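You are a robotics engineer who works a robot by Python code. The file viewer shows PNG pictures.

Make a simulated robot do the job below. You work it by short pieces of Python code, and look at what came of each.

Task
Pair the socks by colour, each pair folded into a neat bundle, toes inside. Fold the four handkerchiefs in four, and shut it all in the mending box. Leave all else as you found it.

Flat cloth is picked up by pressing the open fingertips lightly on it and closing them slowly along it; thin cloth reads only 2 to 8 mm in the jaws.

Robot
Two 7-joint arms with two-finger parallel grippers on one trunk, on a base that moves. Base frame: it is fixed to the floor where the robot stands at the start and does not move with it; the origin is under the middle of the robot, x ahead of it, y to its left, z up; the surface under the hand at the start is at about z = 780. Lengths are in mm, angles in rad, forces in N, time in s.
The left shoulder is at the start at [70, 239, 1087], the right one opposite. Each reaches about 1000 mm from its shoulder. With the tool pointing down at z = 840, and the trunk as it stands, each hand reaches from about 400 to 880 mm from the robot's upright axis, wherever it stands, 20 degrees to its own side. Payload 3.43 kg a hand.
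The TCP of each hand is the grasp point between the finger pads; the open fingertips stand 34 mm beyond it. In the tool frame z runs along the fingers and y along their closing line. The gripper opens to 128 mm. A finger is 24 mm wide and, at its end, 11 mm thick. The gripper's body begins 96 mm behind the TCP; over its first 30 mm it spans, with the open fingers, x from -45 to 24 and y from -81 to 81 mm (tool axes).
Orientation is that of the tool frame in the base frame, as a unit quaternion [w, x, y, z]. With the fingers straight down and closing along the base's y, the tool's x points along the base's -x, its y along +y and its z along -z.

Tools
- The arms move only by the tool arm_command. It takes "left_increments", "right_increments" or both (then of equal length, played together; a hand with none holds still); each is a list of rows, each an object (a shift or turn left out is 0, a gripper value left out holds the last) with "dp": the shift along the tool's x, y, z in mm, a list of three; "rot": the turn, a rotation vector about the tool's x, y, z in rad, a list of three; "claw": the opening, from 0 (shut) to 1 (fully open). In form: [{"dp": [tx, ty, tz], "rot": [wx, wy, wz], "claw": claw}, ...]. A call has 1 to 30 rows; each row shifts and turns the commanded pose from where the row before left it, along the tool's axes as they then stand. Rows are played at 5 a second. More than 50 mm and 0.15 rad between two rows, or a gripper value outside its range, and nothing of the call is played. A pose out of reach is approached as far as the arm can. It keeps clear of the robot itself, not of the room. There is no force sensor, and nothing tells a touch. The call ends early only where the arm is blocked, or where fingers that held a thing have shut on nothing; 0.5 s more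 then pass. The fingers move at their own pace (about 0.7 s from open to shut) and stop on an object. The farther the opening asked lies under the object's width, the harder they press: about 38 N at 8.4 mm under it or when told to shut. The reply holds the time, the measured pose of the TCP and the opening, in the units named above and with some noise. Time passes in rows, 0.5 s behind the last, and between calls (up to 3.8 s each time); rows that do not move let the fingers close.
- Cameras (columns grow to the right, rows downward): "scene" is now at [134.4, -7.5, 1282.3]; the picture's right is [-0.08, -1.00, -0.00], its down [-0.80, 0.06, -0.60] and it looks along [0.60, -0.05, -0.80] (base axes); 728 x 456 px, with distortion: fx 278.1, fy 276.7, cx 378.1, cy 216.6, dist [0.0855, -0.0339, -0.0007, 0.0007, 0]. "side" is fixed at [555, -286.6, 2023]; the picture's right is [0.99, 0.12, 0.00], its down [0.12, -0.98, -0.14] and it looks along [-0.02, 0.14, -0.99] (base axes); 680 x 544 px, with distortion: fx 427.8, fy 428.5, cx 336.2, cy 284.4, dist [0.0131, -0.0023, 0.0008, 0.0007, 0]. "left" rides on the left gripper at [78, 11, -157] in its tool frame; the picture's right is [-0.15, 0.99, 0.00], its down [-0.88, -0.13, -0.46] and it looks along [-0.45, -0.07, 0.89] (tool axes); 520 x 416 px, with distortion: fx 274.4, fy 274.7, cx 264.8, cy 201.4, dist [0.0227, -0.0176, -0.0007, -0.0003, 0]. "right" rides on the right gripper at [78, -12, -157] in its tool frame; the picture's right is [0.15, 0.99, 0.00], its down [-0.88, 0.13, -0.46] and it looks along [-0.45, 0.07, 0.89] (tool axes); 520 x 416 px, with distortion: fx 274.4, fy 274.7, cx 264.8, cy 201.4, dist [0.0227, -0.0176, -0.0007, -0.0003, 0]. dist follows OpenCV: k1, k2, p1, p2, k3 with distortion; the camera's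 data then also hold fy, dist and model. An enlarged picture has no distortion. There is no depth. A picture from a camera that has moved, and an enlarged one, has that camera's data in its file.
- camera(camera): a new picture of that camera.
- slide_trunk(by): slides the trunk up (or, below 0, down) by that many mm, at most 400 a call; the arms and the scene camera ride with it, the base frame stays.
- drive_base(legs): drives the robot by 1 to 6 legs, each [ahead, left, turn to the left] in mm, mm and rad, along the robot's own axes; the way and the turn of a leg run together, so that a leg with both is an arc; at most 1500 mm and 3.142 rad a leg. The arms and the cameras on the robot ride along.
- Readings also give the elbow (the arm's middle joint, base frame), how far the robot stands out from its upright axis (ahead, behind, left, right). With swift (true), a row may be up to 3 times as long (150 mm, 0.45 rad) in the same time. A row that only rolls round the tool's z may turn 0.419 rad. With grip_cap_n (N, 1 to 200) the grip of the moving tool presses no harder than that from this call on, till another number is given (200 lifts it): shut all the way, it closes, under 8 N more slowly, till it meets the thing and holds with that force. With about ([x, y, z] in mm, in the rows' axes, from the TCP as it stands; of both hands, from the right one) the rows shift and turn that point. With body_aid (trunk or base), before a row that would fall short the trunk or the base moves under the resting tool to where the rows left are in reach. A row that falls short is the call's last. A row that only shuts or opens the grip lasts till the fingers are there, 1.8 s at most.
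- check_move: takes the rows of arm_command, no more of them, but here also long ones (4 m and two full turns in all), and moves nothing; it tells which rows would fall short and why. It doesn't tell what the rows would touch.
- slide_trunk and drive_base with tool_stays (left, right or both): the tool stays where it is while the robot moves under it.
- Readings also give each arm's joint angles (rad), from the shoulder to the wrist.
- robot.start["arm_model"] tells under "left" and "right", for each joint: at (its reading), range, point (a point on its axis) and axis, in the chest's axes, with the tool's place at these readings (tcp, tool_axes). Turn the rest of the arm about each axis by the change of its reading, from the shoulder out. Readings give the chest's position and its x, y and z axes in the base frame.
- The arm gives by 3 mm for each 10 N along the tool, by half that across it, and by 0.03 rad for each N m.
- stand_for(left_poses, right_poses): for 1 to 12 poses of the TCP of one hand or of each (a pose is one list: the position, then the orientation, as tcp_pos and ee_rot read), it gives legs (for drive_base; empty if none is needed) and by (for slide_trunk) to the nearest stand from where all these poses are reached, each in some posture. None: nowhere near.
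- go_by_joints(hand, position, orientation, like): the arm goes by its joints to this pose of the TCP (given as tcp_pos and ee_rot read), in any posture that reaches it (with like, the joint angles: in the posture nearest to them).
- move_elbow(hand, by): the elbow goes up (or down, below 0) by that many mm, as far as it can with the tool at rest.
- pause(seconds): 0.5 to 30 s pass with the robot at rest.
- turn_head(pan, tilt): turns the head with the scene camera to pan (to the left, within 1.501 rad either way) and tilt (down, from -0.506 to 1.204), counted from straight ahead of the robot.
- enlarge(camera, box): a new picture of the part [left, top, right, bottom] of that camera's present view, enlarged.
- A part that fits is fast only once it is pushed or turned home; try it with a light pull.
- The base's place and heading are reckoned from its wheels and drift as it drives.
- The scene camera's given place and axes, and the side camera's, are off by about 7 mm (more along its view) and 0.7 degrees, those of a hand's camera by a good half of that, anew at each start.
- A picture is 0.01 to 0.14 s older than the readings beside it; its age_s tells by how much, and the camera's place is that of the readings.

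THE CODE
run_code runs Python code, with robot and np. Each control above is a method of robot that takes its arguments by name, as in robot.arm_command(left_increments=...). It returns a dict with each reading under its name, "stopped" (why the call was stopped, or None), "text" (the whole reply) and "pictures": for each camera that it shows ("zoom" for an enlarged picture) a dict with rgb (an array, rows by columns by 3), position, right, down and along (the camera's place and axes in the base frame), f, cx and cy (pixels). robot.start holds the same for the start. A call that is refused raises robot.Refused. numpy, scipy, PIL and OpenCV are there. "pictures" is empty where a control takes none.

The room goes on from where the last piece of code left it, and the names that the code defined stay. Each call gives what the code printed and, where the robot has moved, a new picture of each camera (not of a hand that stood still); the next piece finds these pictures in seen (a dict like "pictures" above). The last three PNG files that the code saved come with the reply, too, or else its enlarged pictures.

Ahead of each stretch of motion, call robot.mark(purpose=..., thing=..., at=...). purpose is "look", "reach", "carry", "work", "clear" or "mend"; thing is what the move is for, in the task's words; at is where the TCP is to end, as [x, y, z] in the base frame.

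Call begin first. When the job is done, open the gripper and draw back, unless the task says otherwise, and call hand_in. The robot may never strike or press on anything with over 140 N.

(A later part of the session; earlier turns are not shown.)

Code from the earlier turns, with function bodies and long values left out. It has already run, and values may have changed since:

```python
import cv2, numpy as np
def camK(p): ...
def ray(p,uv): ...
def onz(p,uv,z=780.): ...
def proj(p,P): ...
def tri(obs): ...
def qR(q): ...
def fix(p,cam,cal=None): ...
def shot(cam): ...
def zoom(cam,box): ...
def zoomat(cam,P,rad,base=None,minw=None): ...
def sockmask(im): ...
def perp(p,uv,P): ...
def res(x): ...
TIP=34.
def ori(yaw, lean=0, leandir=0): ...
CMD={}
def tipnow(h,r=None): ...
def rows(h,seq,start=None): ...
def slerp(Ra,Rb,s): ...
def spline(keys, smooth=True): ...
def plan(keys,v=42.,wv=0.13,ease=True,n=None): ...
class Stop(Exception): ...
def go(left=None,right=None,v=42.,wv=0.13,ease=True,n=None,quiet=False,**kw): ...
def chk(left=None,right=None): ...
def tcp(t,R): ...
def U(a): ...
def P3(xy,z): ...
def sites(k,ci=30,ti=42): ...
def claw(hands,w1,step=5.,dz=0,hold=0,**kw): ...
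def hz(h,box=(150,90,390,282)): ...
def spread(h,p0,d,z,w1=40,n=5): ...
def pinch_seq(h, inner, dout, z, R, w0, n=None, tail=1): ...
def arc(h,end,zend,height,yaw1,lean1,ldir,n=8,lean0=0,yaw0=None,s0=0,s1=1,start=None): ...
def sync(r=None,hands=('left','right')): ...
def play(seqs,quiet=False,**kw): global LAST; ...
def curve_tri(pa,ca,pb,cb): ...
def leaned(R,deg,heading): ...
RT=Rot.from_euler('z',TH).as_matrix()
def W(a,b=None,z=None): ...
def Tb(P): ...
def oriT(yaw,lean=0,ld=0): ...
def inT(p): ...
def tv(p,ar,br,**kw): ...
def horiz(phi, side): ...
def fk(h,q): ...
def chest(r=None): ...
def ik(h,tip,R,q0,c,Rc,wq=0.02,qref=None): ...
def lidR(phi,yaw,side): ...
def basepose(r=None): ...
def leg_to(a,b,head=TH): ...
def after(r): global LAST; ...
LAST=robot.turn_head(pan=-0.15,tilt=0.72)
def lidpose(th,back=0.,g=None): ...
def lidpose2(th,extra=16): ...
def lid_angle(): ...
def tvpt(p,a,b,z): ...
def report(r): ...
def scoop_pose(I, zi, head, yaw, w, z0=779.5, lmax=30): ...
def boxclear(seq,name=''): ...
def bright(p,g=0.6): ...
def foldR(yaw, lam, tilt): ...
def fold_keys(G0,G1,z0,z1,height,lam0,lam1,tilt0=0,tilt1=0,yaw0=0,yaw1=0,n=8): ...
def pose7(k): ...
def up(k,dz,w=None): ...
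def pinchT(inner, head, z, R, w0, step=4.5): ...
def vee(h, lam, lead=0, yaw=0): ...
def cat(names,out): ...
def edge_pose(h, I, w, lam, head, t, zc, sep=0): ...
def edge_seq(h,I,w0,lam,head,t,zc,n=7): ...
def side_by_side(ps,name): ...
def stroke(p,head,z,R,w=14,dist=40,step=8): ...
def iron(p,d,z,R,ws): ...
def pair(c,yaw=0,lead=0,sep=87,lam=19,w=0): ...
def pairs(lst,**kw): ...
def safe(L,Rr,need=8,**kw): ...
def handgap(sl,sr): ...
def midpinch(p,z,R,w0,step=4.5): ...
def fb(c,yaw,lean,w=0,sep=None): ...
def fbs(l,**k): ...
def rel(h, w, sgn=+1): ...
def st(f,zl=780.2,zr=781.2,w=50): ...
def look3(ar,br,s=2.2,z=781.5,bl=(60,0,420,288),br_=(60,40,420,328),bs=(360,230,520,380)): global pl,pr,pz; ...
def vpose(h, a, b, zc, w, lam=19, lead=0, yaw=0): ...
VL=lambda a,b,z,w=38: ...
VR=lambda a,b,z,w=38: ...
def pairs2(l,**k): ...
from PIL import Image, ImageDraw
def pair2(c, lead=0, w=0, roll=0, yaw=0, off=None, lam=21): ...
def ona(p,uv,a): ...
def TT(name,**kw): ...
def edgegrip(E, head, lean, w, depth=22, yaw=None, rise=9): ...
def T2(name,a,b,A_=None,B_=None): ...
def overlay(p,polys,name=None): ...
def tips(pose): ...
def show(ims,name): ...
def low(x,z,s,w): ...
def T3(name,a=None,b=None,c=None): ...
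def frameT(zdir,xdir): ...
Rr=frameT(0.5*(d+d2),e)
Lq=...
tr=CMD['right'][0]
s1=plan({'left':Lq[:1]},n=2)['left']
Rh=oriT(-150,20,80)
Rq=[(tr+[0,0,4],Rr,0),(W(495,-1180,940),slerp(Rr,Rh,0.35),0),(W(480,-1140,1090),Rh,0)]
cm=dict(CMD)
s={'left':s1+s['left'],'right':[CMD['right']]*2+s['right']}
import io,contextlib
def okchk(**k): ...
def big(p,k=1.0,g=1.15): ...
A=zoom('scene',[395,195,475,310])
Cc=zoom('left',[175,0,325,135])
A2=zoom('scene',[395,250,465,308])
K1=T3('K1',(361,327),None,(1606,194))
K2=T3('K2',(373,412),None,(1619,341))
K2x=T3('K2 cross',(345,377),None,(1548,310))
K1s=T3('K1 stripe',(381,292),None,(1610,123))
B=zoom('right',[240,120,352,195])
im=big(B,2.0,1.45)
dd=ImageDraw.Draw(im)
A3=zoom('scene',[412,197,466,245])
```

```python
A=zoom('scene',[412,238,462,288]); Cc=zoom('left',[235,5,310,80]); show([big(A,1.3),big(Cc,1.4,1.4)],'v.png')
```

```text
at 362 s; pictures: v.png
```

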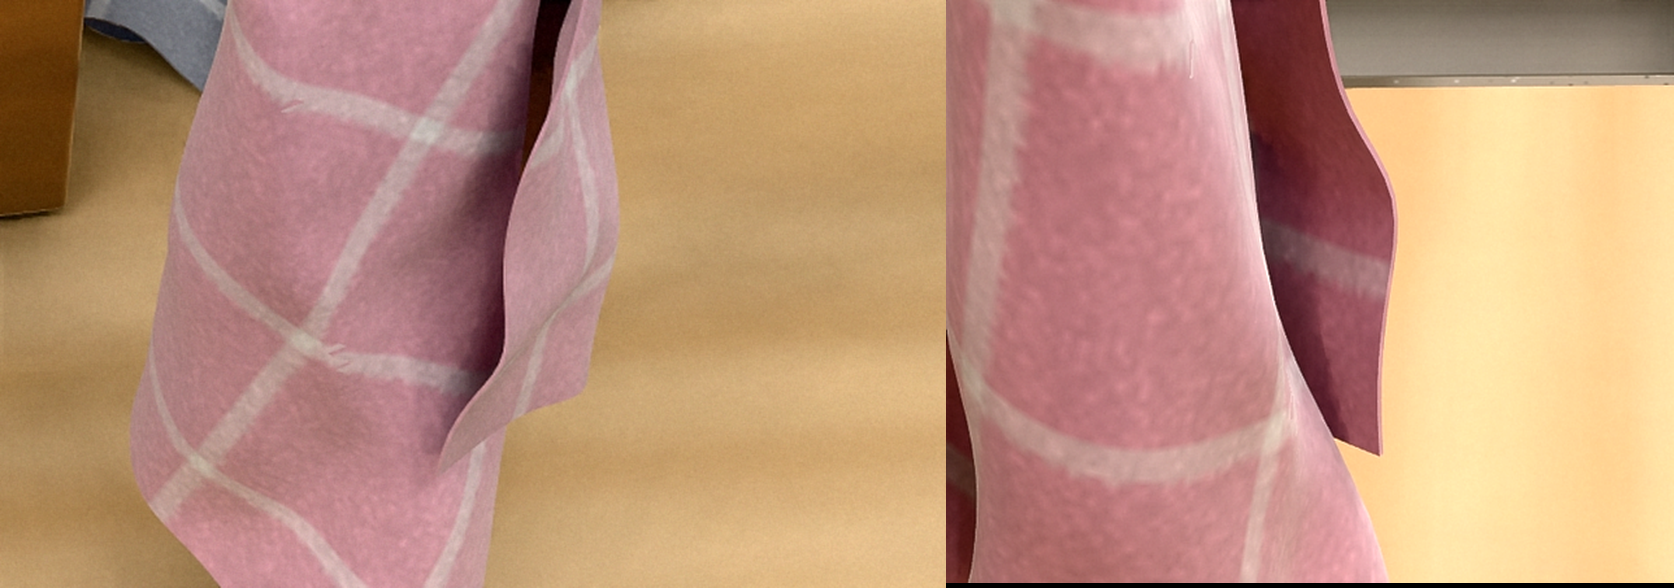

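```python
fa=lambda u,v:(u/1.3,v/1.3); fc=lambda u,v:((u-946)/1.4,v/1.4)
def TP(name,*v):
    r=tri(list(v)); print(name,np.round(Tb(r[0]),1),r[1]); return Tb(r[0])
K1=TP('K1',(A,fa(438,473)),(Cc,fc(1381,455))); K1s=TP('K1s',(A,fa(502,360)),(Cc,fc(1388,281)))
for uv in((1340,268),(1300,255),(1265,238)):
    TP('cross?',(A,fa(548,318)),(Cc,fc(*uv)))
def onray(p,uv,q,dist):
    o=Tb(p['position']); u=Tb(onz(p,uv,700.))-o; u/=np.linalg.norm(u); m=(q-o)@u; h=np.linalg.norm(o+m*u-q)
    k=np.sqrt(max(dist**2-h*h,0)); return o+(m-k)*u,o+(m+k)*u
print(np.round(onray(A,fa(548,318),K1s,28),1),np.round(onray(A,fa(520,416),K1,28),1))
TP('panel cross',(A,fa(304,342)),(Cc,fc(975,395))); TP('panel cross b',(A,fa(304,342)),(Cc,fc(1283,420)))
```

```text
K1 [  455.7 -1130.2   908.6] [0.5, 0.5]
K1s [  456.8 -1137.3   933.5] [3.2, 3.2]
cross? [  464.9 -1147.9   929.3] [5.4, 5.4]
cross? [  469.3 -1150.8   926.6] [3.1, 3.1]
cross? [  473.  -1153.2   925. ] [0.8, 0.8]
[[  448.  -1139.4   960. ]
 [  475.7 -1154.8   922.5]] [[  447.9 -1138.7   934.1]
 [  471.5 -1151.8   900.3]]
panel cross [  502.6 -1123.1   910.3] [14.5, 14.5]
panel cross b [  467.8 -1106.8   934.9] [0.0, 0.0]
at 362 s; pictures: none, as the robot has not moved
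```

```python
e=K1s-K1; e/=np.linalg.norm(e); d=0.5*(np.array([475,-1154.5,923])-K1s)+0.5*(np.array([471.5,-1151.8,900.3])-K1); d=d-e*(d@e); d/=np.linalg.norm(d); n=np.cross(e,d); n*=np.sign(n[1]); print(e,d,n)
Rl=frameT(d,e); tp=K1+18*e+17*d-2*n; GP=(W(tp),Rl,24); pre=(W(tp-48*d),Rl,24)
mid=(W(425,-1035,955),slerp(CMD['left'][1],Rl,0.65),28)
s=plan({'left':[mid,pre]}); boxclear(s['left']); handgap(s['left']+[GP],[CMD['right']]*(len(s['left'])+1))
if okchk(left=s['left']+[GP]):
    robot.mark(purpose="reach",thing="pink handkerchief",at=[float(x) for x in tcp(GP[0],Rl)])
    play(s)
    A=zoom('scene',[402,238,462,298]); Cc=zoom('left',[190,60,350,220]); show([overlay(p,tips(GP)) for p in(A,Cc)],'v.png')
```

```text
[ 0.  -0.3  1. ] [ 0.6 -0.7 -0.2] [0.8 0.6 0.1]
 clearance to box 143, body over table 136
hand gap 139
left hand would fall short: row 4, 5, 6 (row 4: joint 4 at its end (1 is at the shoulder); short by 24.0 mm and 0.122 rad; another posture of the arm reaches the last pose; with body_aid the robot looks for a place from which the rows are in reach)
at 362 s; pictures: scene, side
```

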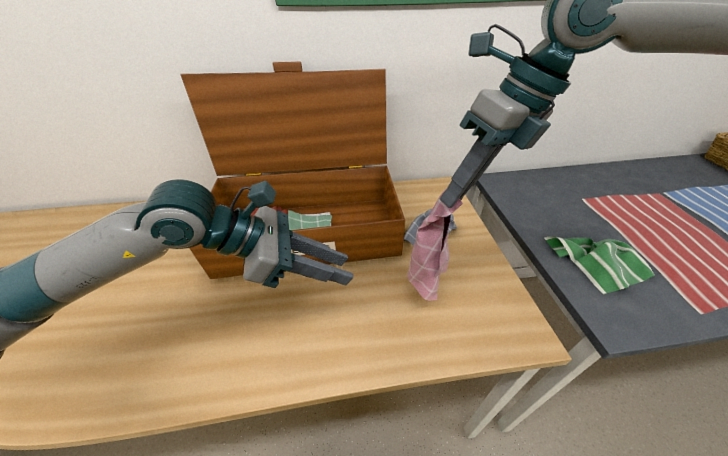

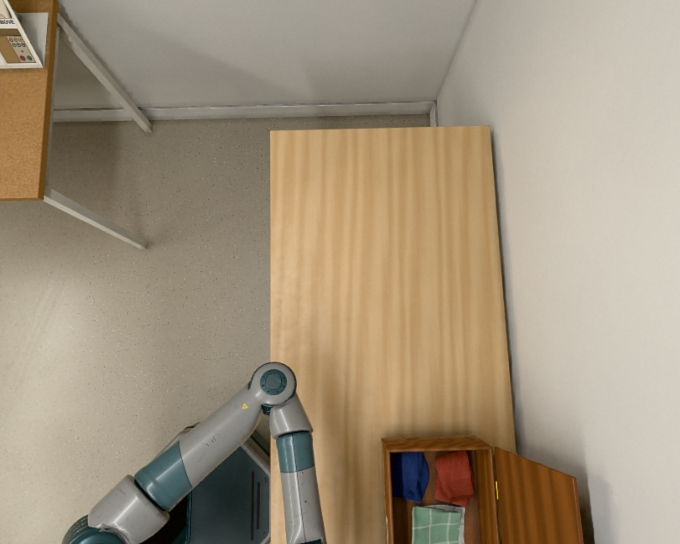

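```python
mid=(W(446,-1066,948),slerp(CMD['left'][1],Rl,0.6),26)
s=plan({'left':[mid,pre]}); boxclear(s['left']); handgap(s['left']+[GP],[CMD['right']]*(len(s['left'])+1))
if okchk(left=s['left']+[GP]):
    robot.mark(purpose="reach",thing="pink handkerchief",at=[float(x) for x in tcp(GP[0],Rl)])
    play(s)
    A=zoom('scene',[402,238,462,298]); Cc=zoom('left',[190,60,350,220]); show([overlay(p,tips(GP)) for p in(A,Cc)],'v.png')
```

```text
clearance to box 137, body over table 136
hand gap 139
every row is in reach
  >> left hand out of reach, approached as far as the arm can: row 7 (row 7: the arm would meet the robot's body; short by 11.0 mm and 0.052 rad)
t=364.8 | l T[  437.5 -1098.6   939.3] err [ 2.1 14.8  6.3] 5.6deg w=23.9 | r T[  478.9 -1138.3  1090.7] err [-1.1  1.7  0.7] 0.2deg w=1.8 
Traceback (most recent call last):
  File "code170", line 5, in <module>
    play(s)
    ~~~~^^^
  File "code29", line 19, in play
    report(r); sync(r,tuple(seqs)); raise Stop(r['stopped'] or 'out of reach')
                                    ^^^^^^^^^^^^^^^^^^^^^^^^^^^^^^^^^^^^^^^^^^
Stop: out of reach
at 365 s; pictures: scene, left, side
```

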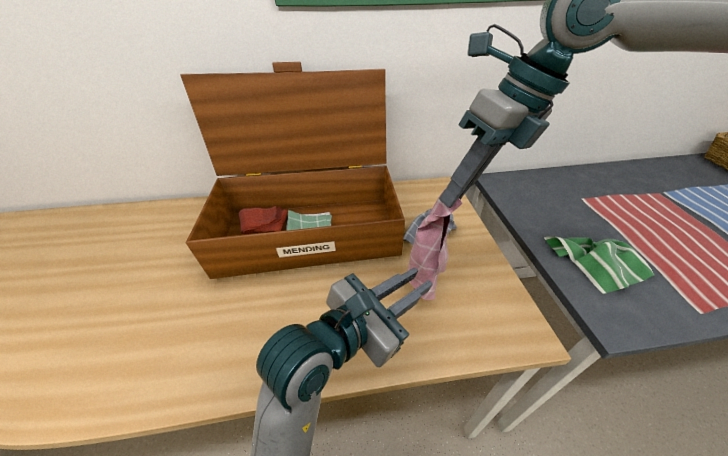

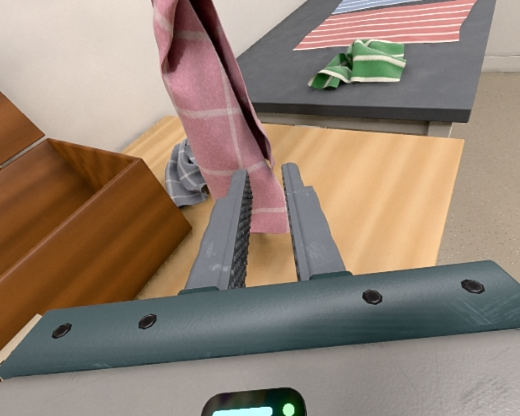

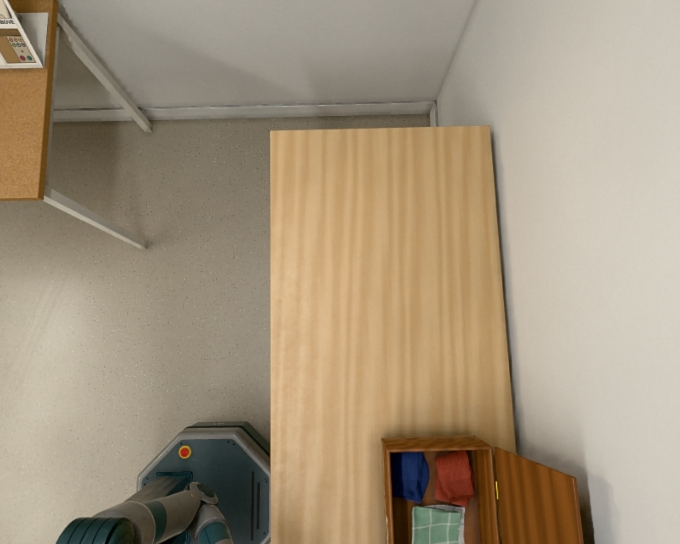

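```python
print(np.round(Tb(LAST['left_elbow'])),np.round(LAST['left_joint angles'],2),robot.start['arm_model']['left']['range'])
print(np.round(Tb(CMD['left'][0]),1),np.round(RT.T@CMD['left'][1],2))
A=zoom('scene',[402,238,462,298]); Cc=zoom('left',[215,90,315,190]); show([overlay(p,tips(GP)) for p in(A,Cc)],'v.png')
```

```text
[ 103. -785.  757.] [ 0.  -0.1 -0.6  2.5 -2.9  1.4 -0.4] [[-1.15192, 2.96706], [-0.40143, 2.56563], [-2.56563, 2.56563], [0.03491, 2.51327], [-2.86234, 2.86234], [-2.00713, 2.00713], [-3.00197, 3.00197]]
[  438.3 -1099.3   938.5] [[ 0.1 -0.8  0.6]
 [-0.3 -0.6 -0.8]
 [ 0.9 -0.1 -0.3]]
at 366 s; pictures: v.png
```

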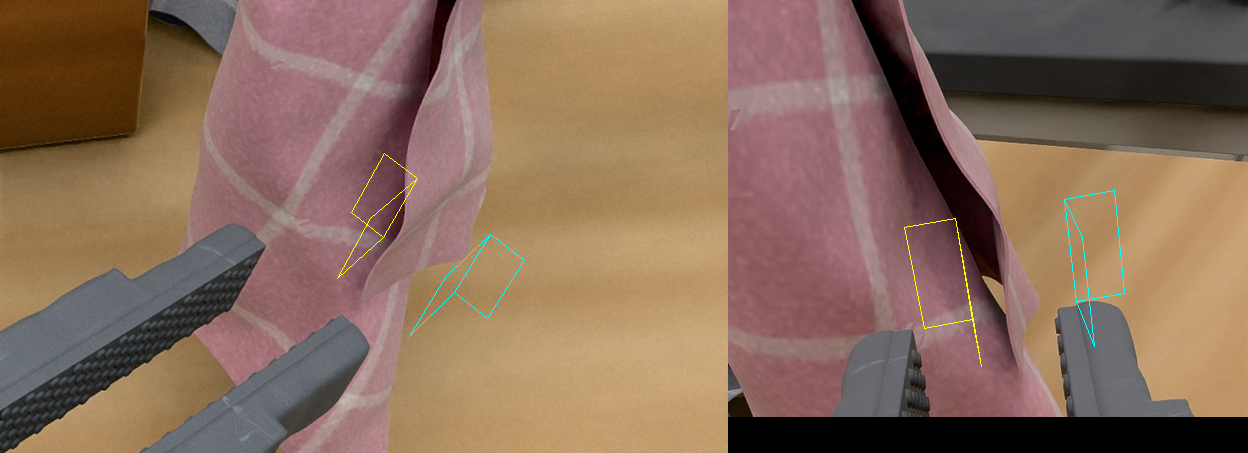

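```python
robot.mark(purpose="mend",thing="pink handkerchief",at=[float(x) for x in tcp(CMD['left'][0],CMD['left'][1])])
keep=CMD['right']; r=robot.move_elbow(hand='left',by=280); after(r); CMD['right']=keep
print(np.round(Tb(LAST['left_elbow'])),np.round(LAST['left_joint angles'],2))
A=zoom('scene',[402,238,462,298]); Cc=zoom('left',[215,90,315,190]); show([overlay(p,tips(GP)) for p in(A,Cc)],'v.png')
```

```text
t=366.0 | l T[  437.4 -1098.9   939.5] err [-0.7  0.7  0.8] 0.0deg w=23.9 | r T[  478.9 -1138.5  1090.7] err [-0.7  0.7  0.8] 0.0deg w=1.8 
base [ -15.4 -951.5] -0.51 chest z 1177.4
  >> left hand out of reach, approached as far as the arm can: row 1
[ 103. -785.  757.] [ 0.  -0.1 -0.6  2.5 -2.9  1.4 -0.4]
at 366 s; pictures: scene, side, v.png
```

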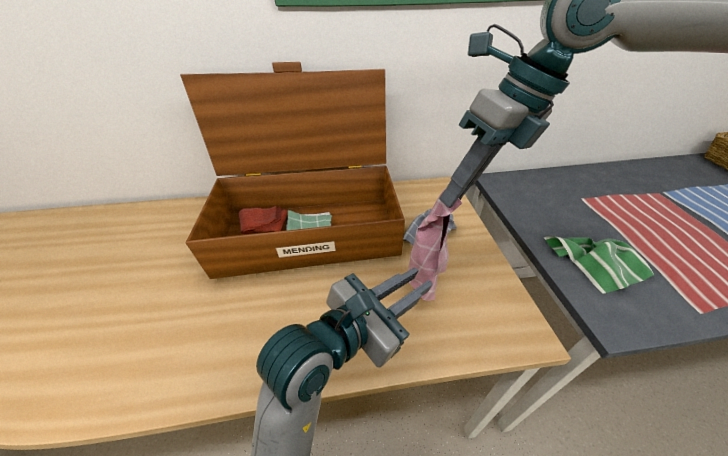

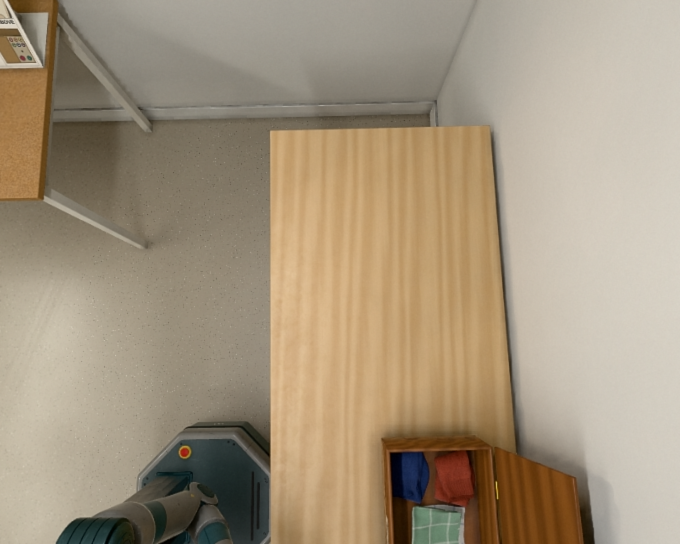

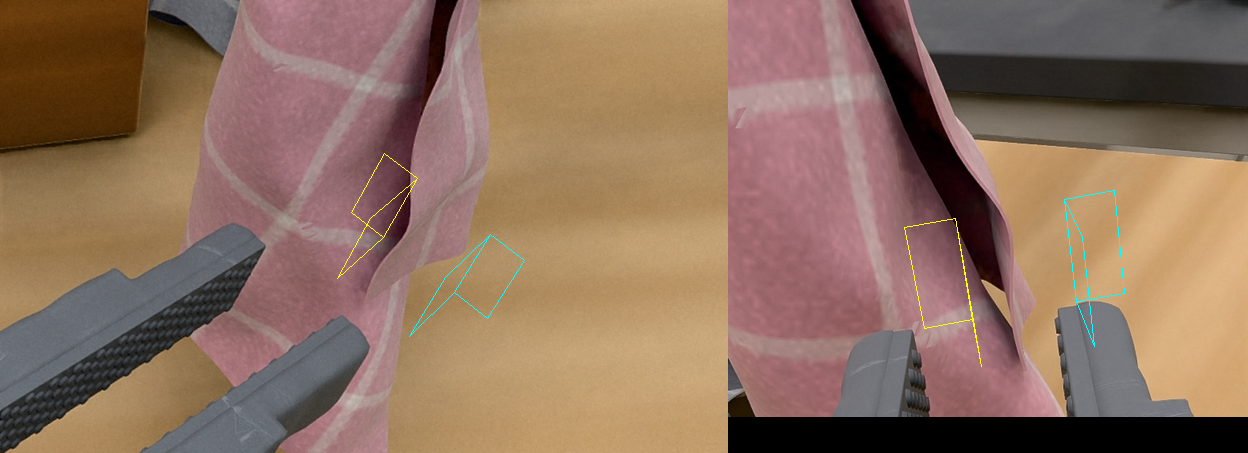

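```python
oC=728
K1=TP('K1',(A,(362,305)),(Cc,(1020-oC,372))); K1s=TP('K1s',(A,(409,232)),(Cc,(1001-oC,262)))
tl=np.array(LAST['left_tcp_pos'])+TIP*qR(LAST['left_ee_rot'])[:,2]; RL=RT.T@qR(LAST['left_ee_rot'])
e=K1s-K1; e/=np.linalg.norm(e); tp=K1+17*e+16*RL[:,2]+3*RL[:,1]; D=Tb(tl)-tp; print(np.round(D,1),np.round(RL.T@D,1))
tr,Rr,_=CMD['right']; tr0=tr.copy()
robot.mark(purpose="work",thing="pink handkerchief",at=[float(x) for x in tcp(tr+RT@D,Rr)])
go(right=[(tr+RT@(D+24*RL[:,2]),Rr,0)],v=9)
A=zoom('scene',[392,238,452,298]); Cc=zoom('left',[215,110,315,210]); show([big(A),big(Cc)],'v.png')
```

```text
K1 [  453.9 -1125.9   911.6] [0.3, 0.3]
K1s [  461.7 -1139.    929.7] [0.2, 0.2]
[-28.6  50.3  20.2] [  0.8  -6.8 -60.9]
t=368.0 | l T[  437.5 -1098.6   939.6] err [-0.6  1.   0.9] 0.0deg w=23.9 | r T[  464.1 -1106.4  1104.1] err [-0.8  1.7  1.2] 0.2deg w=1.8
at 368 s; pictures: scene, right, side, v.png
```

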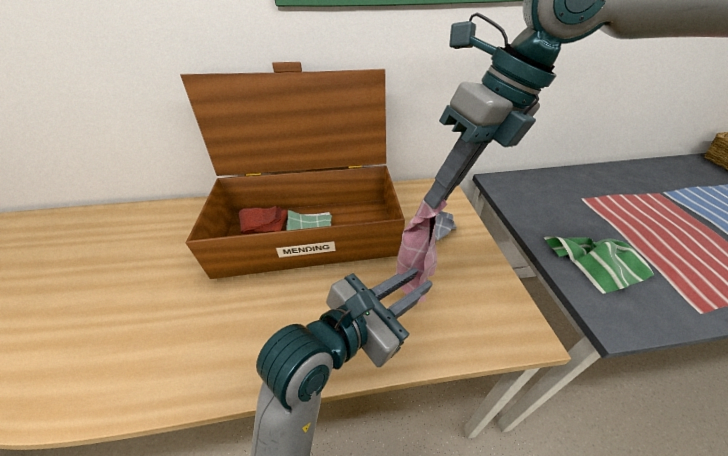

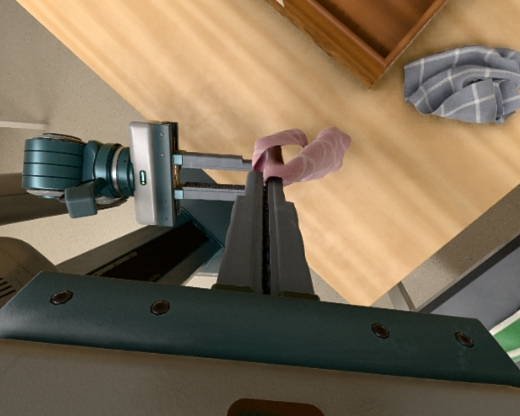

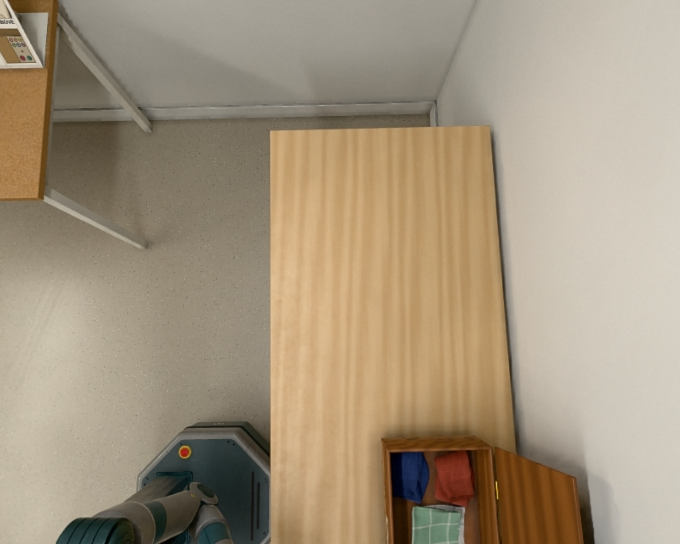

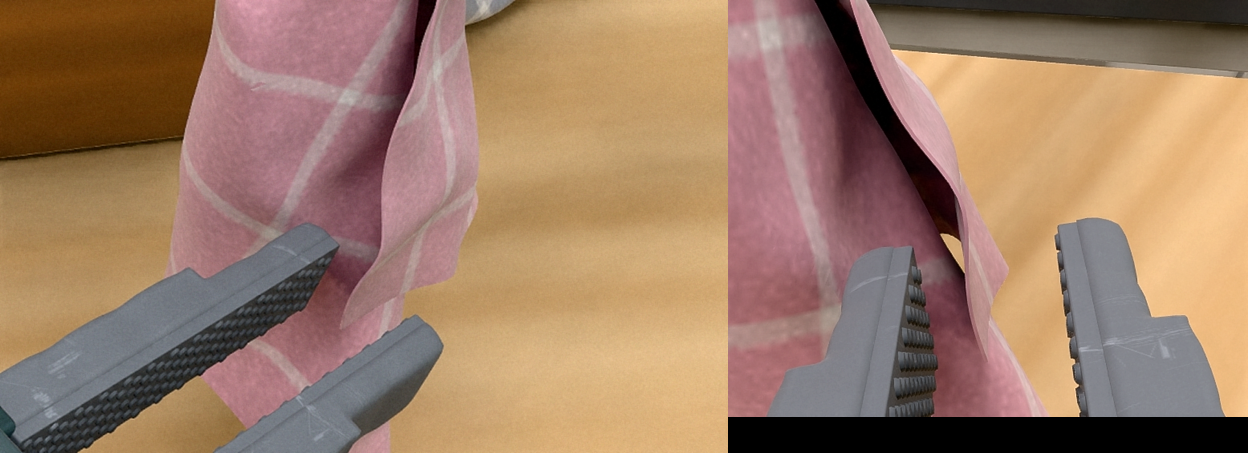

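```python
go(right=[(tr0+RT@(D-2.5*RL[:,1]),Rr,0)],v=8)
A=zoom('scene',[385,238,445,298]); Cc=zoom('left',[215,110,315,210]); show([big(A),big(Cc)],'v.png')
```

```text
t=370.7 | l T[  437.6 -1098.5   939.6] err [-0.5  1.1  0.9] 0.0deg w=23.9 | r T[  452.8 -1086.2  1111.5] err [-0.7  2.1  1. ] 0.1deg w=1.8
at 371 s; pictures: scene, right, side, v.png
```

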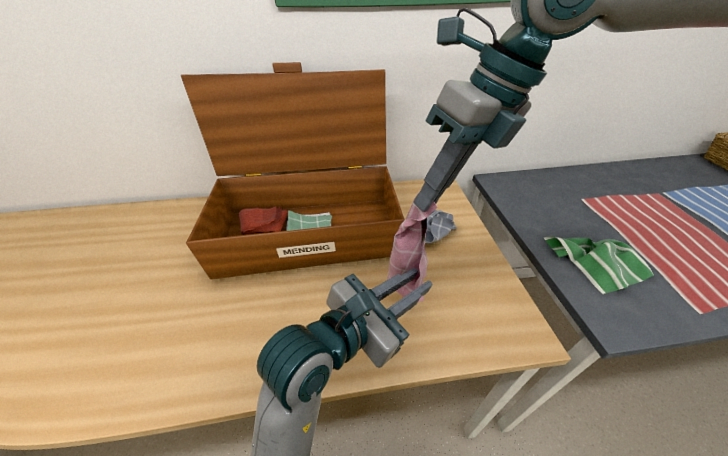

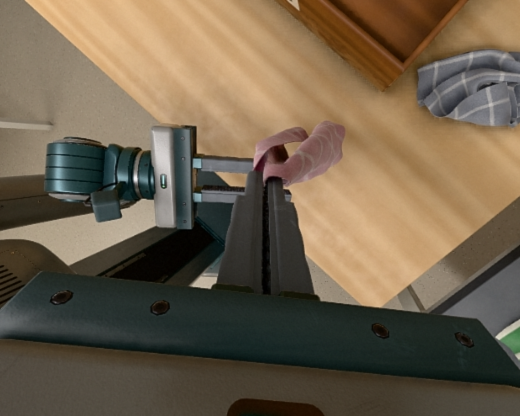

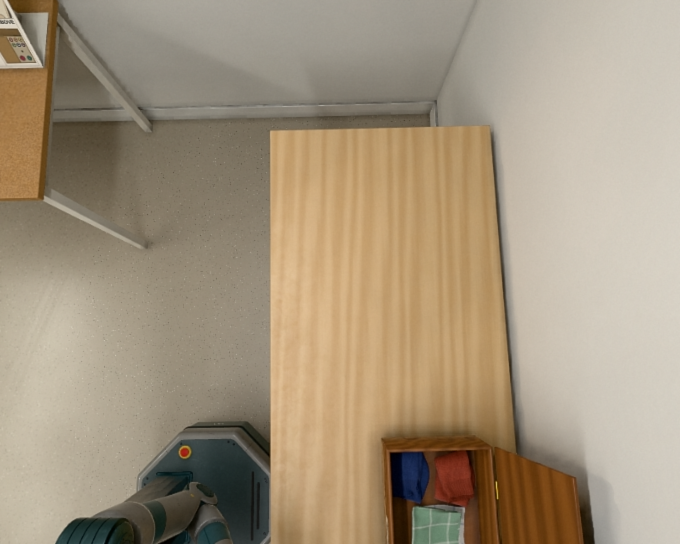

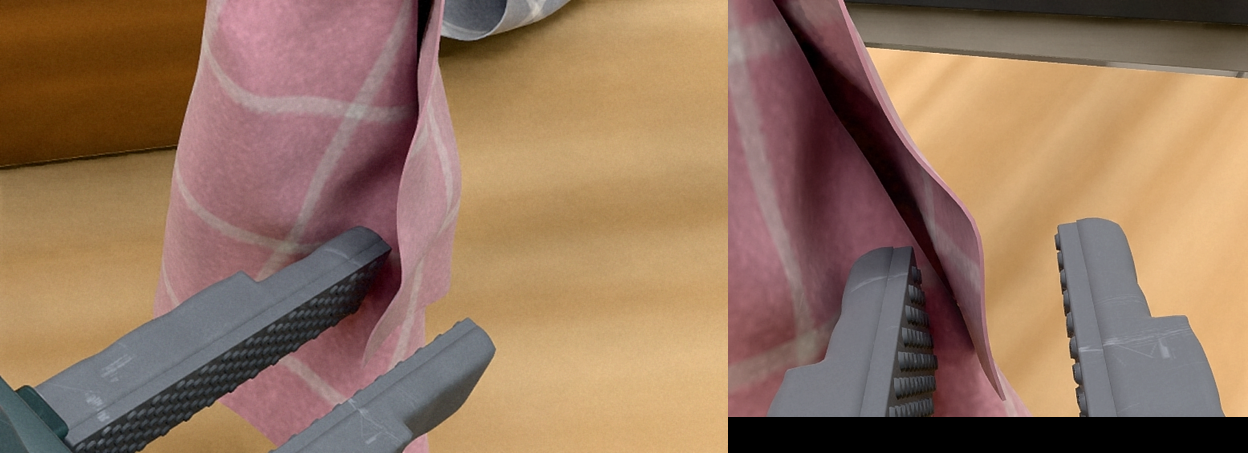

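```python
K1=TP('K1',(A,(360,368)),(Cc,(1003-oC,398)))
def intool(q): return np.round(RL.T@(q-Tb(tl)),1)
print('K1',intool(K1))
for ua,uc in(((400,285),(985,290)),((401,270),(984,270)),((397,225),(978,222)),((404,170),(950,190))):
    q=TP('edge',(A,ua),(Cc,(uc[0]-oC,uc[1]))); print(intool(q))
```

```text
K1 [  425.6 -1081.    934. ] [0.0, 0.0]
K1 [-11.8   0.5 -18.7]
edge [  437.2 -1094.4   945.3] [3.0, 3.0]
[ 4.  -3.  -5.3]
edge [  436.8 -1094.5   950.5] [3.9, 3.9]
[ 8.9 -3.3 -7.1]
edge [  437.  -1093.5   963.4] [7.2, 7.2]
[ 20.8  -5.6 -11.7]
edge [  450.1 -1100.1   963.6] [10.0, 10.0]
[ 24.1 -12.7   0.7]
at 371 s; pictures: none, as the robot has not moved
```

```python
t,R,w=CMD['left']; tr,Rr,_=CMD['right']
dn=RT@(-3*RL[:,2]-2*RL[:,0])
play({'left':[(t,R,16),(t,R,8),(t,R,0)],'right':[(tr+dn*0.6,Rr,0),(tr+dn,Rr,0),(tr+dn,Rr,0)]})
A=zoom('scene',[385,238,445,298]); Cc=zoom('left',[215,110,315,210]); show([big(A),big(Cc)],'v.png')
```

```text
t=373.3 | l T[  438.  -1098.    939.7] err [-0.2  1.6  1. ] 0.2deg w=1.8 | r T[  450.7 -1082.9  1110.1] err [-0.9  2.5  0.5] 0.2deg w=1.8
at 373 s; pictures: scene, left, side, v.png
```

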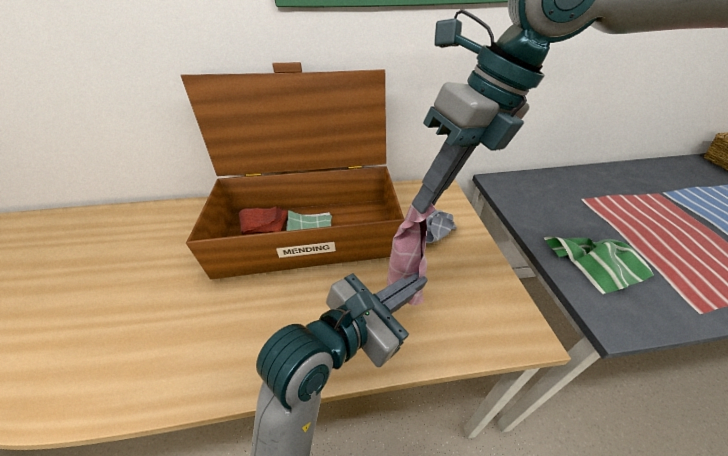

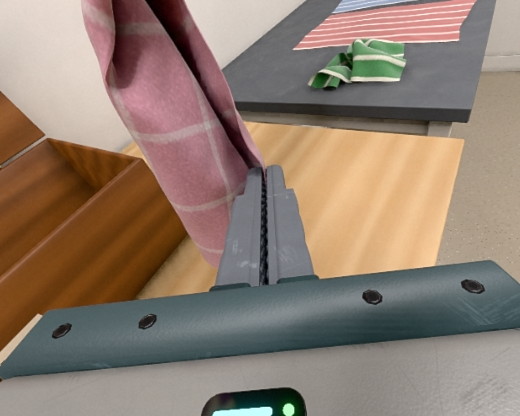

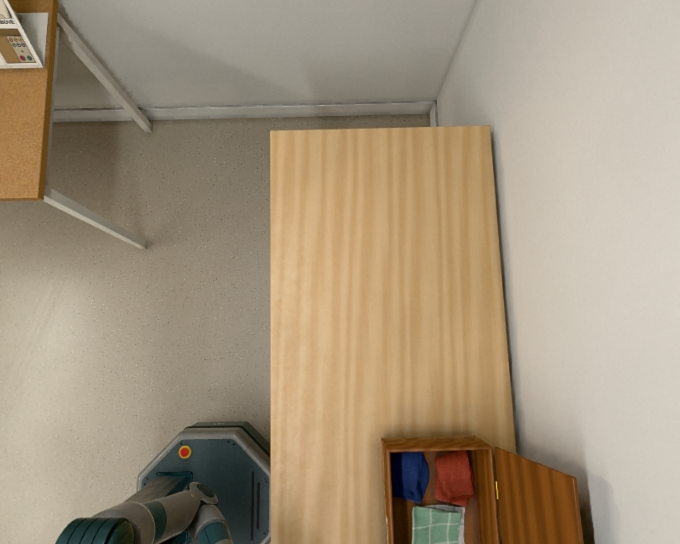

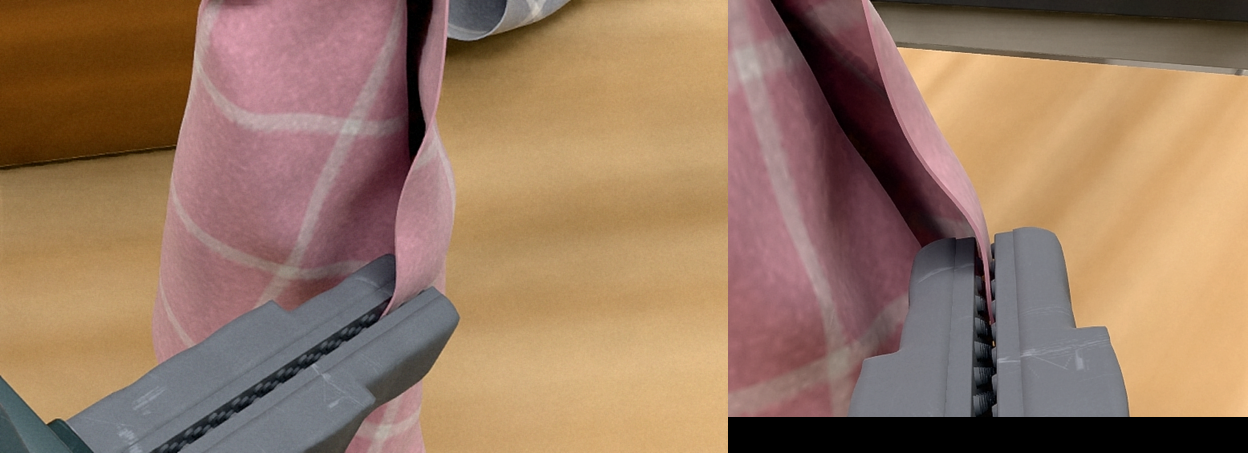

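```python
print(np.round(LAST['left_joint angles'],3),np.round(LAST['right_joint angles'],3),np.round(Tb(LAST['right_elbow'])))
```

```text
[ 0.  -0.1 -0.6  2.5 -2.9  1.4 -0.4] [ 2.3  0.8 -1.9  2.2  2.1 -1.1 -2.4] [  297. -1482.  1382.]
at 373 s; pictures: none, as the robot has not moved
```

```python
cC=np.array(LAST['chest position']); RcC=np.array(LAST['chest axes']).T if np.array(LAST['chest axes']).shape==(3,3) else np.array(LAST['chest axes']).reshape(3,3).T
qL=np.array(LAST['left_joint angles']); p,R_,_=fk('left',qL); print(np.round(Tb(cC+RcC@p)),np.round(Tb(LAST['left_tcp_pos'])),list(map(float,qL)))
def trace(h,seq,q):
    for t,R,w in seq:
        q,ep,er,el=ik(h,t,R,q,cC,RcC); print(np.round(Tb(t)),np.round(q,2),'%.1f %.3f'%(ep,er),np.round(el))
    return q
RL0=CMD['left'][1]
paths={'direct':[(W(480,-1060,975),oriT(38,48,-55),0),(W(520,-1020,1020),oriT(38,22,-55),0),(W(545,-1000,1050),oriT(35),0)],
 'via':[(W(470,-1075,950),oriT(62,62,-82),0),(W(505,-1040,985),oriT(62,38,-88),0),(W(535,-1010,1030),oriT(48,14,-88),0),(W(545,-1000,1050),oriT(35),0)]}
for k,v in paths.items():
    s=plan({'left':v})['left']; print(k,len(s)); trace('left',s,qL); chk(left=s)
```

```text
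[  415. -1072.   953.] [  419. -1072.   950.] [0.047, -0.122, -0.604, 2.47, -2.857, 1.361, -0.363]
direct 20
[  438. -1100.   939.] [ 0.1 -0.1 -0.6  2.5 -2.8  1.4 -0.5] 0.0 0.000 [ 102. -796.  760.]
[  439. -1099.   939.] [ 0.1 -0.1 -0.6  2.5 -2.8  1.4 -0.5] 0.0 0.000 [ 128. -782.  761.]
[  440. -1097.   941.] [ 0.2 -0.1 -0.6  2.5 -2.8  1.5 -0.6] 0.0 0.000 [ 154. -769.  765.]
[  443. -1095.   942.] [ 0.2 -0.1 -0.6  2.4 -2.8  1.5 -0.6] 0.0 0.000 [ 181. -757.  771.]
[  445. -1093.   945.] [ 0.3 -0.  -0.6  2.4 -2.7  1.6 -0.7] 0.0 0.000 [ 208. -746.  779.]
[  449. -1090.   947.] [ 0.4  0.  -0.7  2.4 -2.7  1.6 -0.7] 0.0 0.000 [ 234. -735.  789.]
[  453. -1086.   951.] [ 0.4  0.  -0.7  2.4 -2.6  1.6 -0.8] 0.0 0.000 [ 260. -726.  801.]
[  457. -1082.   954.] [ 0.5  0.1 -0.7  2.4 -2.6  1.7 -0.8] 0.0 0.000 [ 284. -718.  815.]
[  462. -1077.   959.] [ 0.6  0.1 -0.7  2.4 -2.6  1.7 -0.9] 0.0 0.000 [ 307. -710.  831.]
[  467. -1072.   963.] [ 0.6  0.1 -0.7  2.4 -2.5  1.8 -0.9] 0.0 0.000 [ 328. -703.  847.]
[  472. -1067.   968.] [ 0.7  0.1 -0.8  2.4 -2.5  1.8 -1. ] 0.0 0.000 [ 347. -696.  865.]
[  478. -1062.   973.] [ 0.8  0.1 -0.8  2.4 -2.5  1.8 -1.1] 0.0 0.000 [ 365. -690.  883.]
[  485. -1055.   981.] [ 0.8  0.1 -0.8  2.3 -2.4  1.9 -1.1] 0.0 0.000 [ 389. -698.  909.]
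[  497. -1043.   993.] [ 0.9  0.1 -0.8  2.2 -2.3  2.  -1. ] 0.0 0.000 [ 417. -700.  948.]
[  509. -1030.  1007.] [ 1.1  0.1 -0.8  2.1 -2.1  2.  -0.9] 0.0 0.000 [ 446. -685. 1004.]
[  520. -1020.  1020.] [ 1.2  0.1 -0.9  2.  -1.9  2.  -0.9] 0.0 0.000 [ 465. -678. 1053.]
[  529. -1012.  1030.] [ 1.3  0.2 -0.9  1.9 -1.8  2.  -0.9] 0.0 0.000 [ 476. -678. 1098.]
[  537. -1006.  1040.] [ 1.4  0.1 -1.   1.8 -1.7  2.  -1. ] 0.0 0.000 [ 482. -683. 1140.]
[  543. -1002.  1047.] [ 1.5  0.1 -1.1  1.6 -1.6  2.  -1. ] 0.0 0.000 [ 484. -690. 1173.]
[  545. -1000.  1050.] [ 1.6  0.1 -1.2  1.6 -1.6  2.  -1.1] 0.0 0.000 [ 485. -695. 1187.]
every row is in reach
via 18
[  439. -1100.   939.] [ 0.1 -0.1 -0.6  2.4 -2.8  1.4 -0.4] 0.0 0.000 [ 118. -772.  758.]
[  441. -1098.   939.] [ 0.2 -0.  -0.6  2.4 -2.7  1.4 -0.5] 0.0 0.000 [ 150. -747.  761.]
[  445. -1095.   940.] [ 0.2  0.  -0.6  2.4 -2.5  1.4 -0.5] 0.0 0.000 [ 181. -724.  769.]
[  450. -1092.   942.] [ 0.3  0.1 -0.6  2.4 -2.4  1.4 -0.6] 0.0 0.000 [ 211. -702.  779.]
[  456. -1087.   944.] [ 0.4  0.1 -0.6  2.3 -2.3  1.4 -0.7] 0.0 0.000 [ 240. -684.  793.]
[  462. -1082.   946.] [ 0.5  0.1 -0.6  2.3 -2.2  1.4 -0.8] 0.0 0.000 [ 267. -669.  808.]
[  468. -1076.   949.] [ 0.5  0.2 -0.6  2.2 -2.1  1.4 -0.9] 0.0 0.000 [ 292. -658.  825.]
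[  477. -1069.   955.] [ 0.6  0.2 -0.6  2.2 -2.   1.5 -0.8] 0.0 0.000 [ 326. -658.  850.]
[  487. -1058.   965.] [ 0.7  0.2 -0.6  2.1 -2.   1.6 -0.8] 0.0 0.000 [ 362. -661.  883.]
[  499. -1046.   978.] [ 0.8  0.2 -0.6  2.1 -1.9  1.8 -0.7] 0.0 0.000 [ 394. -667.  919.]
[  508. -1037.   989.] [ 0.9  0.1 -0.6  2.  -1.9  1.9 -0.7] 0.0 0.000 [ 419. -674.  953.]
[  517. -1028.  1001.] [ 1.   0.1 -0.7  1.9 -1.9  1.9 -0.7] 0.0 0.000 [ 438. -681.  986.]
[  525. -1020.  1014.] [ 1.1  0.1 -0.7  1.9 -1.8  2.  -0.8] 0.0 0.000 [ 455. -681. 1025.]
[  532. -1013.  1025.] [ 1.3  0.1 -0.8  1.8 -1.8  2.  -0.8] 0.0 0.000 [ 469. -678. 1071.]
[  537. -1008.  1034.] [ 1.4  0.1 -0.9  1.7 -1.7  2.  -0.9] 0.0 0.000 [ 478. -679. 1112.]
[  542. -1003.  1042.] [ 1.5  0.1 -1.1  1.7 -1.6  2.  -0.9] 0.0 0.000 [ 483. -684. 1148.]
[  544. -1001.  1048.] [ 1.5  0.1 -1.1  1.6 -1.6  2.  -1. ] 0.0 0.000 [ 484. -691. 1176.]
[  545. -1000.  1050.] [ 1.6  0.1 -1.2  1.6 -1.6  2.  -1.1] 0.0 0.000 [ 485. -695. 1187.]
every row is in reach
at 373 s; pictures: scene, side
```

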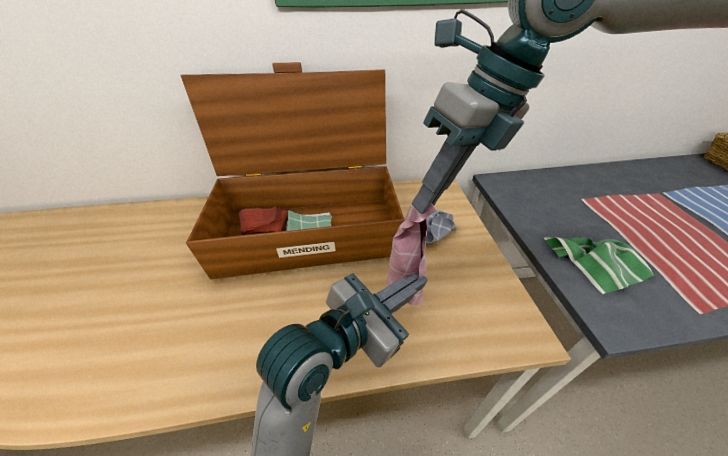

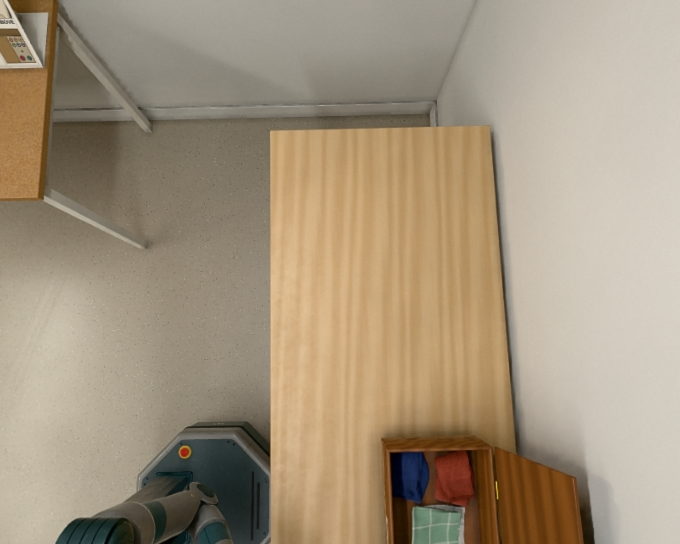

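```python
robot.mark(purpose="work",thing="pink handkerchief",at=[float(x) for x in W(540,-1000,1090)])
keep={h:CMD[h] for h in CMD}; z0=LAST['chest position'][2]
after(robot.slide_trunk(by=115)); dz=LAST['chest position'][2]-z0
print(dz,{h:np.round(CMD[h][0]-keep[h][0],1) for h in CMD})
cC=np.array(LAST['chest position']); qL=np.array(LAST['left_joint angles']); qR_=np.array(LAST['right_joint angles'])
Lq=[(W(472,-1075,1050),oriT(52,58,-70),0),(W(505,-1040,1055),oriT(50,34,-75),0),(W(530,-1012,1062),oriT(42,13,-75),0),(W(540,-1000,1065),oriT(35),0)]
Rq=[(W(440,-1100,1205),oriT(-148,16,80),0),(W(410,-1112,1160),oriT(-146,10,80),0),(W(386,-1114,1095),oriT(-145,4,80),0),(W(379,-1113,1065),oriT(-145),0)]
s=plan({'left':Lq,'right':Rq}); print([int(np.linalg.norm(a[0]-b[0])) for a,b in zip(s['left'],s['right'])]); handgap(s['left'],s['right']); boxclear(s['left'])
trace('left',s['left'],qL); chk(left=s['left'],right=s['right'])
```

```text
t=375.5 | l T[  438.2 -1098.   1054.5] err [-0.7  0.7  0.8] 0.0deg w=1.8 | r T[  450.5 -1083.1  1224.9] err [-0.7  0.7  0.8] 0.0deg w=1.8 
base [ -15.4 -951.5] -0.51 chest z 1293.2
114.5 {'left': array([  0.6,   1.1, 115. ]), 'right': array([ -0.6,   1.5, 114.5])}
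[171, 172, 171, 169, 167, 165, 163, 161, 159, 156, 155, 158, 162, 169, 178, 187, 194, 196]
hand gap 1
 clearance to box 159, body over table 261
[  439. -1099.  1053.] [ 0.1 -0.1 -0.6  2.5 -2.8  1.4 -0.4] 0.0 0.000 [ 117. -775.  873.]
[  441. -1098.  1052.] [ 0.1 -0.  -0.6  2.4 -2.8  1.4 -0.5] 0.0 0.000 [ 142. -753.  875.]
[  443. -1096.  1051.] [ 0.2  0.  -0.6  2.4 -2.7  1.4 -0.5] 0.0 0.000 [ 168. -733.  879.]
[  447. -1094.  1051.] [ 0.3  0.1 -0.6  2.4 -2.6  1.4 -0.6] 0.0 0.000 [ 194. -713.  887.]
[  451. -1091.  1050.] [ 0.3  0.1 -0.6  2.4 -2.6  1.4 -0.7] 0.0 0.000 [ 220. -696.  897.]
[  456. -1087.  1050.] [ 0.4  0.1 -0.7  2.4 -2.5  1.4 -0.7] 0.0 0.000 [ 244. -679.  909.]
[  461. -1083.  1050.] [ 0.5  0.2 -0.7  2.3 -2.4  1.4 -0.8] 0.0 0.000 [ 267. -665.  923.]
[  467. -1079.  1050.] [ 0.5  0.2 -0.7  2.3 -2.4  1.4 -0.9] 0.0 0.000 [ 288. -652.  938.]
[  473. -1074.  1050.] [ 0.6  0.2 -0.7  2.3 -2.3  1.5 -1. ] 0.0 0.000 [ 311. -645.  955.]
[  483. -1065.  1051.] [ 0.7  0.2 -0.7  2.2 -2.2  1.6 -0.9] 0.0 0.000 [ 344. -651.  982.]
[  494. -1052.  1053.] [ 0.8  0.2 -0.7  2.2 -2.2  1.7 -0.9] 0.0 0.000 [ 373. -656. 1010.]
[  504. -1041.  1055.] [ 0.9  0.2 -0.7  2.1 -2.1  1.8 -0.9] 0.0 0.000 [ 397. -664. 1038.]
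[  513. -1031.  1057.] [ 0.9  0.2 -0.8  2.  -2.   1.9 -0.9] 0.0 0.000 [ 417. -672. 1064.]
[  522. -1021.  1059.] [ 1.   0.1 -0.8  1.9 -2.   2.  -0.9] 0.0 0.000 [ 433. -682. 1090.]
[  529. -1013.  1062.] [ 1.1  0.1 -0.9  1.9 -1.9  2.  -1. ] 0.0 0.000 [ 451. -680. 1129.]
[  535. -1006.  1063.] [ 1.2  0.1 -1.   1.8 -1.9  2.  -1. ] 0.0 0.000 [ 465. -683. 1167.]
[  539. -1002.  1065.] [ 1.3  0.1 -1.1  1.7 -1.8  2.  -1. ] 0.0 0.000 [ 473. -689. 1196.]
[  540. -1000.  1065.] [ 1.3  0.1 -1.1  1.7 -1.8  2.  -1.1] 0.0 0.000 [ 476. -693. 1208.]
every row is in reach
at 376 s; pictures: scene, right, left, side
```

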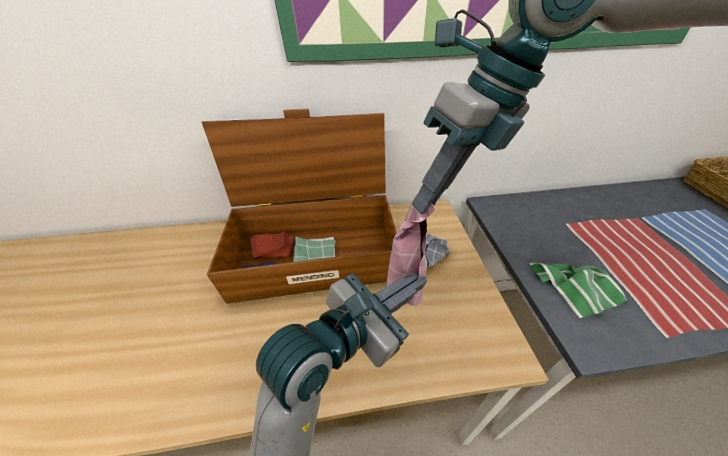

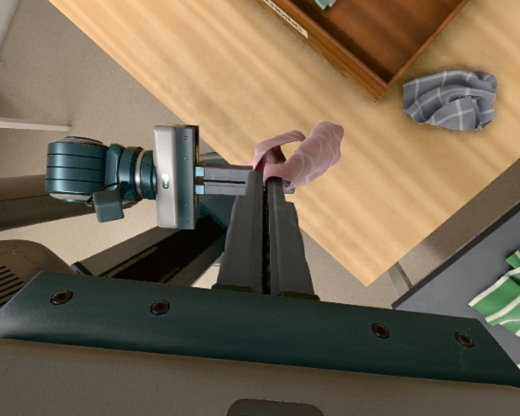

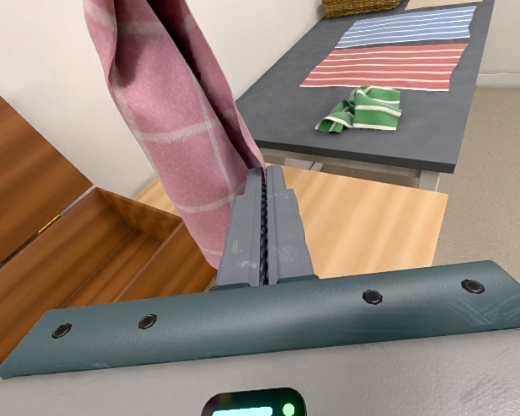

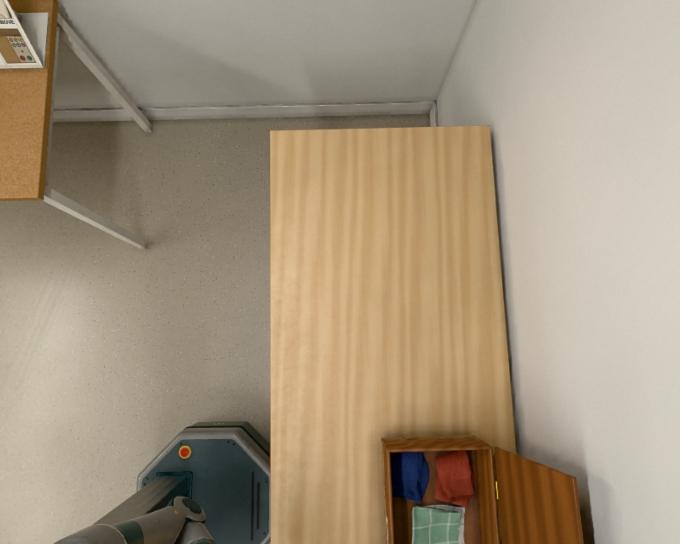

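```python
Lq=[(W(472,-1075,1050),oriT(52,58,-72),0),(W(505,-1040,1055),oriT(50,36,-85),0),(W(530,-1012,1062),oriT(42,17,-110),0),(W(540,-1000,1065),oriT(35,9,-145),0)]
Rq=[(W(436,-1105,1208),oriT(-148,17,72),0),(W(404,-1125,1165),oriT(-146,13,60),0),(W(384,-1120,1098),oriT(-145,9,45),0),(W(376,-1115,1065),oriT(-145,7,35),0)]
s=plan({'left':Lq,'right':Rq}); print([int(np.linalg.norm(a[0]-b[0])) for a,b in zip(s['left'],s['right'])]); handgap(s['left'],s['right']); boxclear(s['left'])
ok=okchk(left=s['left'],right=s['right'])
```

```text
[171, 172, 171, 170, 169, 167, 166, 165, 164, 164, 166, 171, 173, 176, 181, 190, 197, 200]
hand gap 55
 clearance to box 157, body over table 262
right hand would fall short: row 17 (row 17: joint 4 at its end (1 is at the shoulder); short by 16.0 mm and 0.017 rad; the last pose is in reach with the trunk moved by -50.0 mm; with body_aid the robot looks for a place from which the rows are in reach)
at 376 s; pictures: scene, side
```

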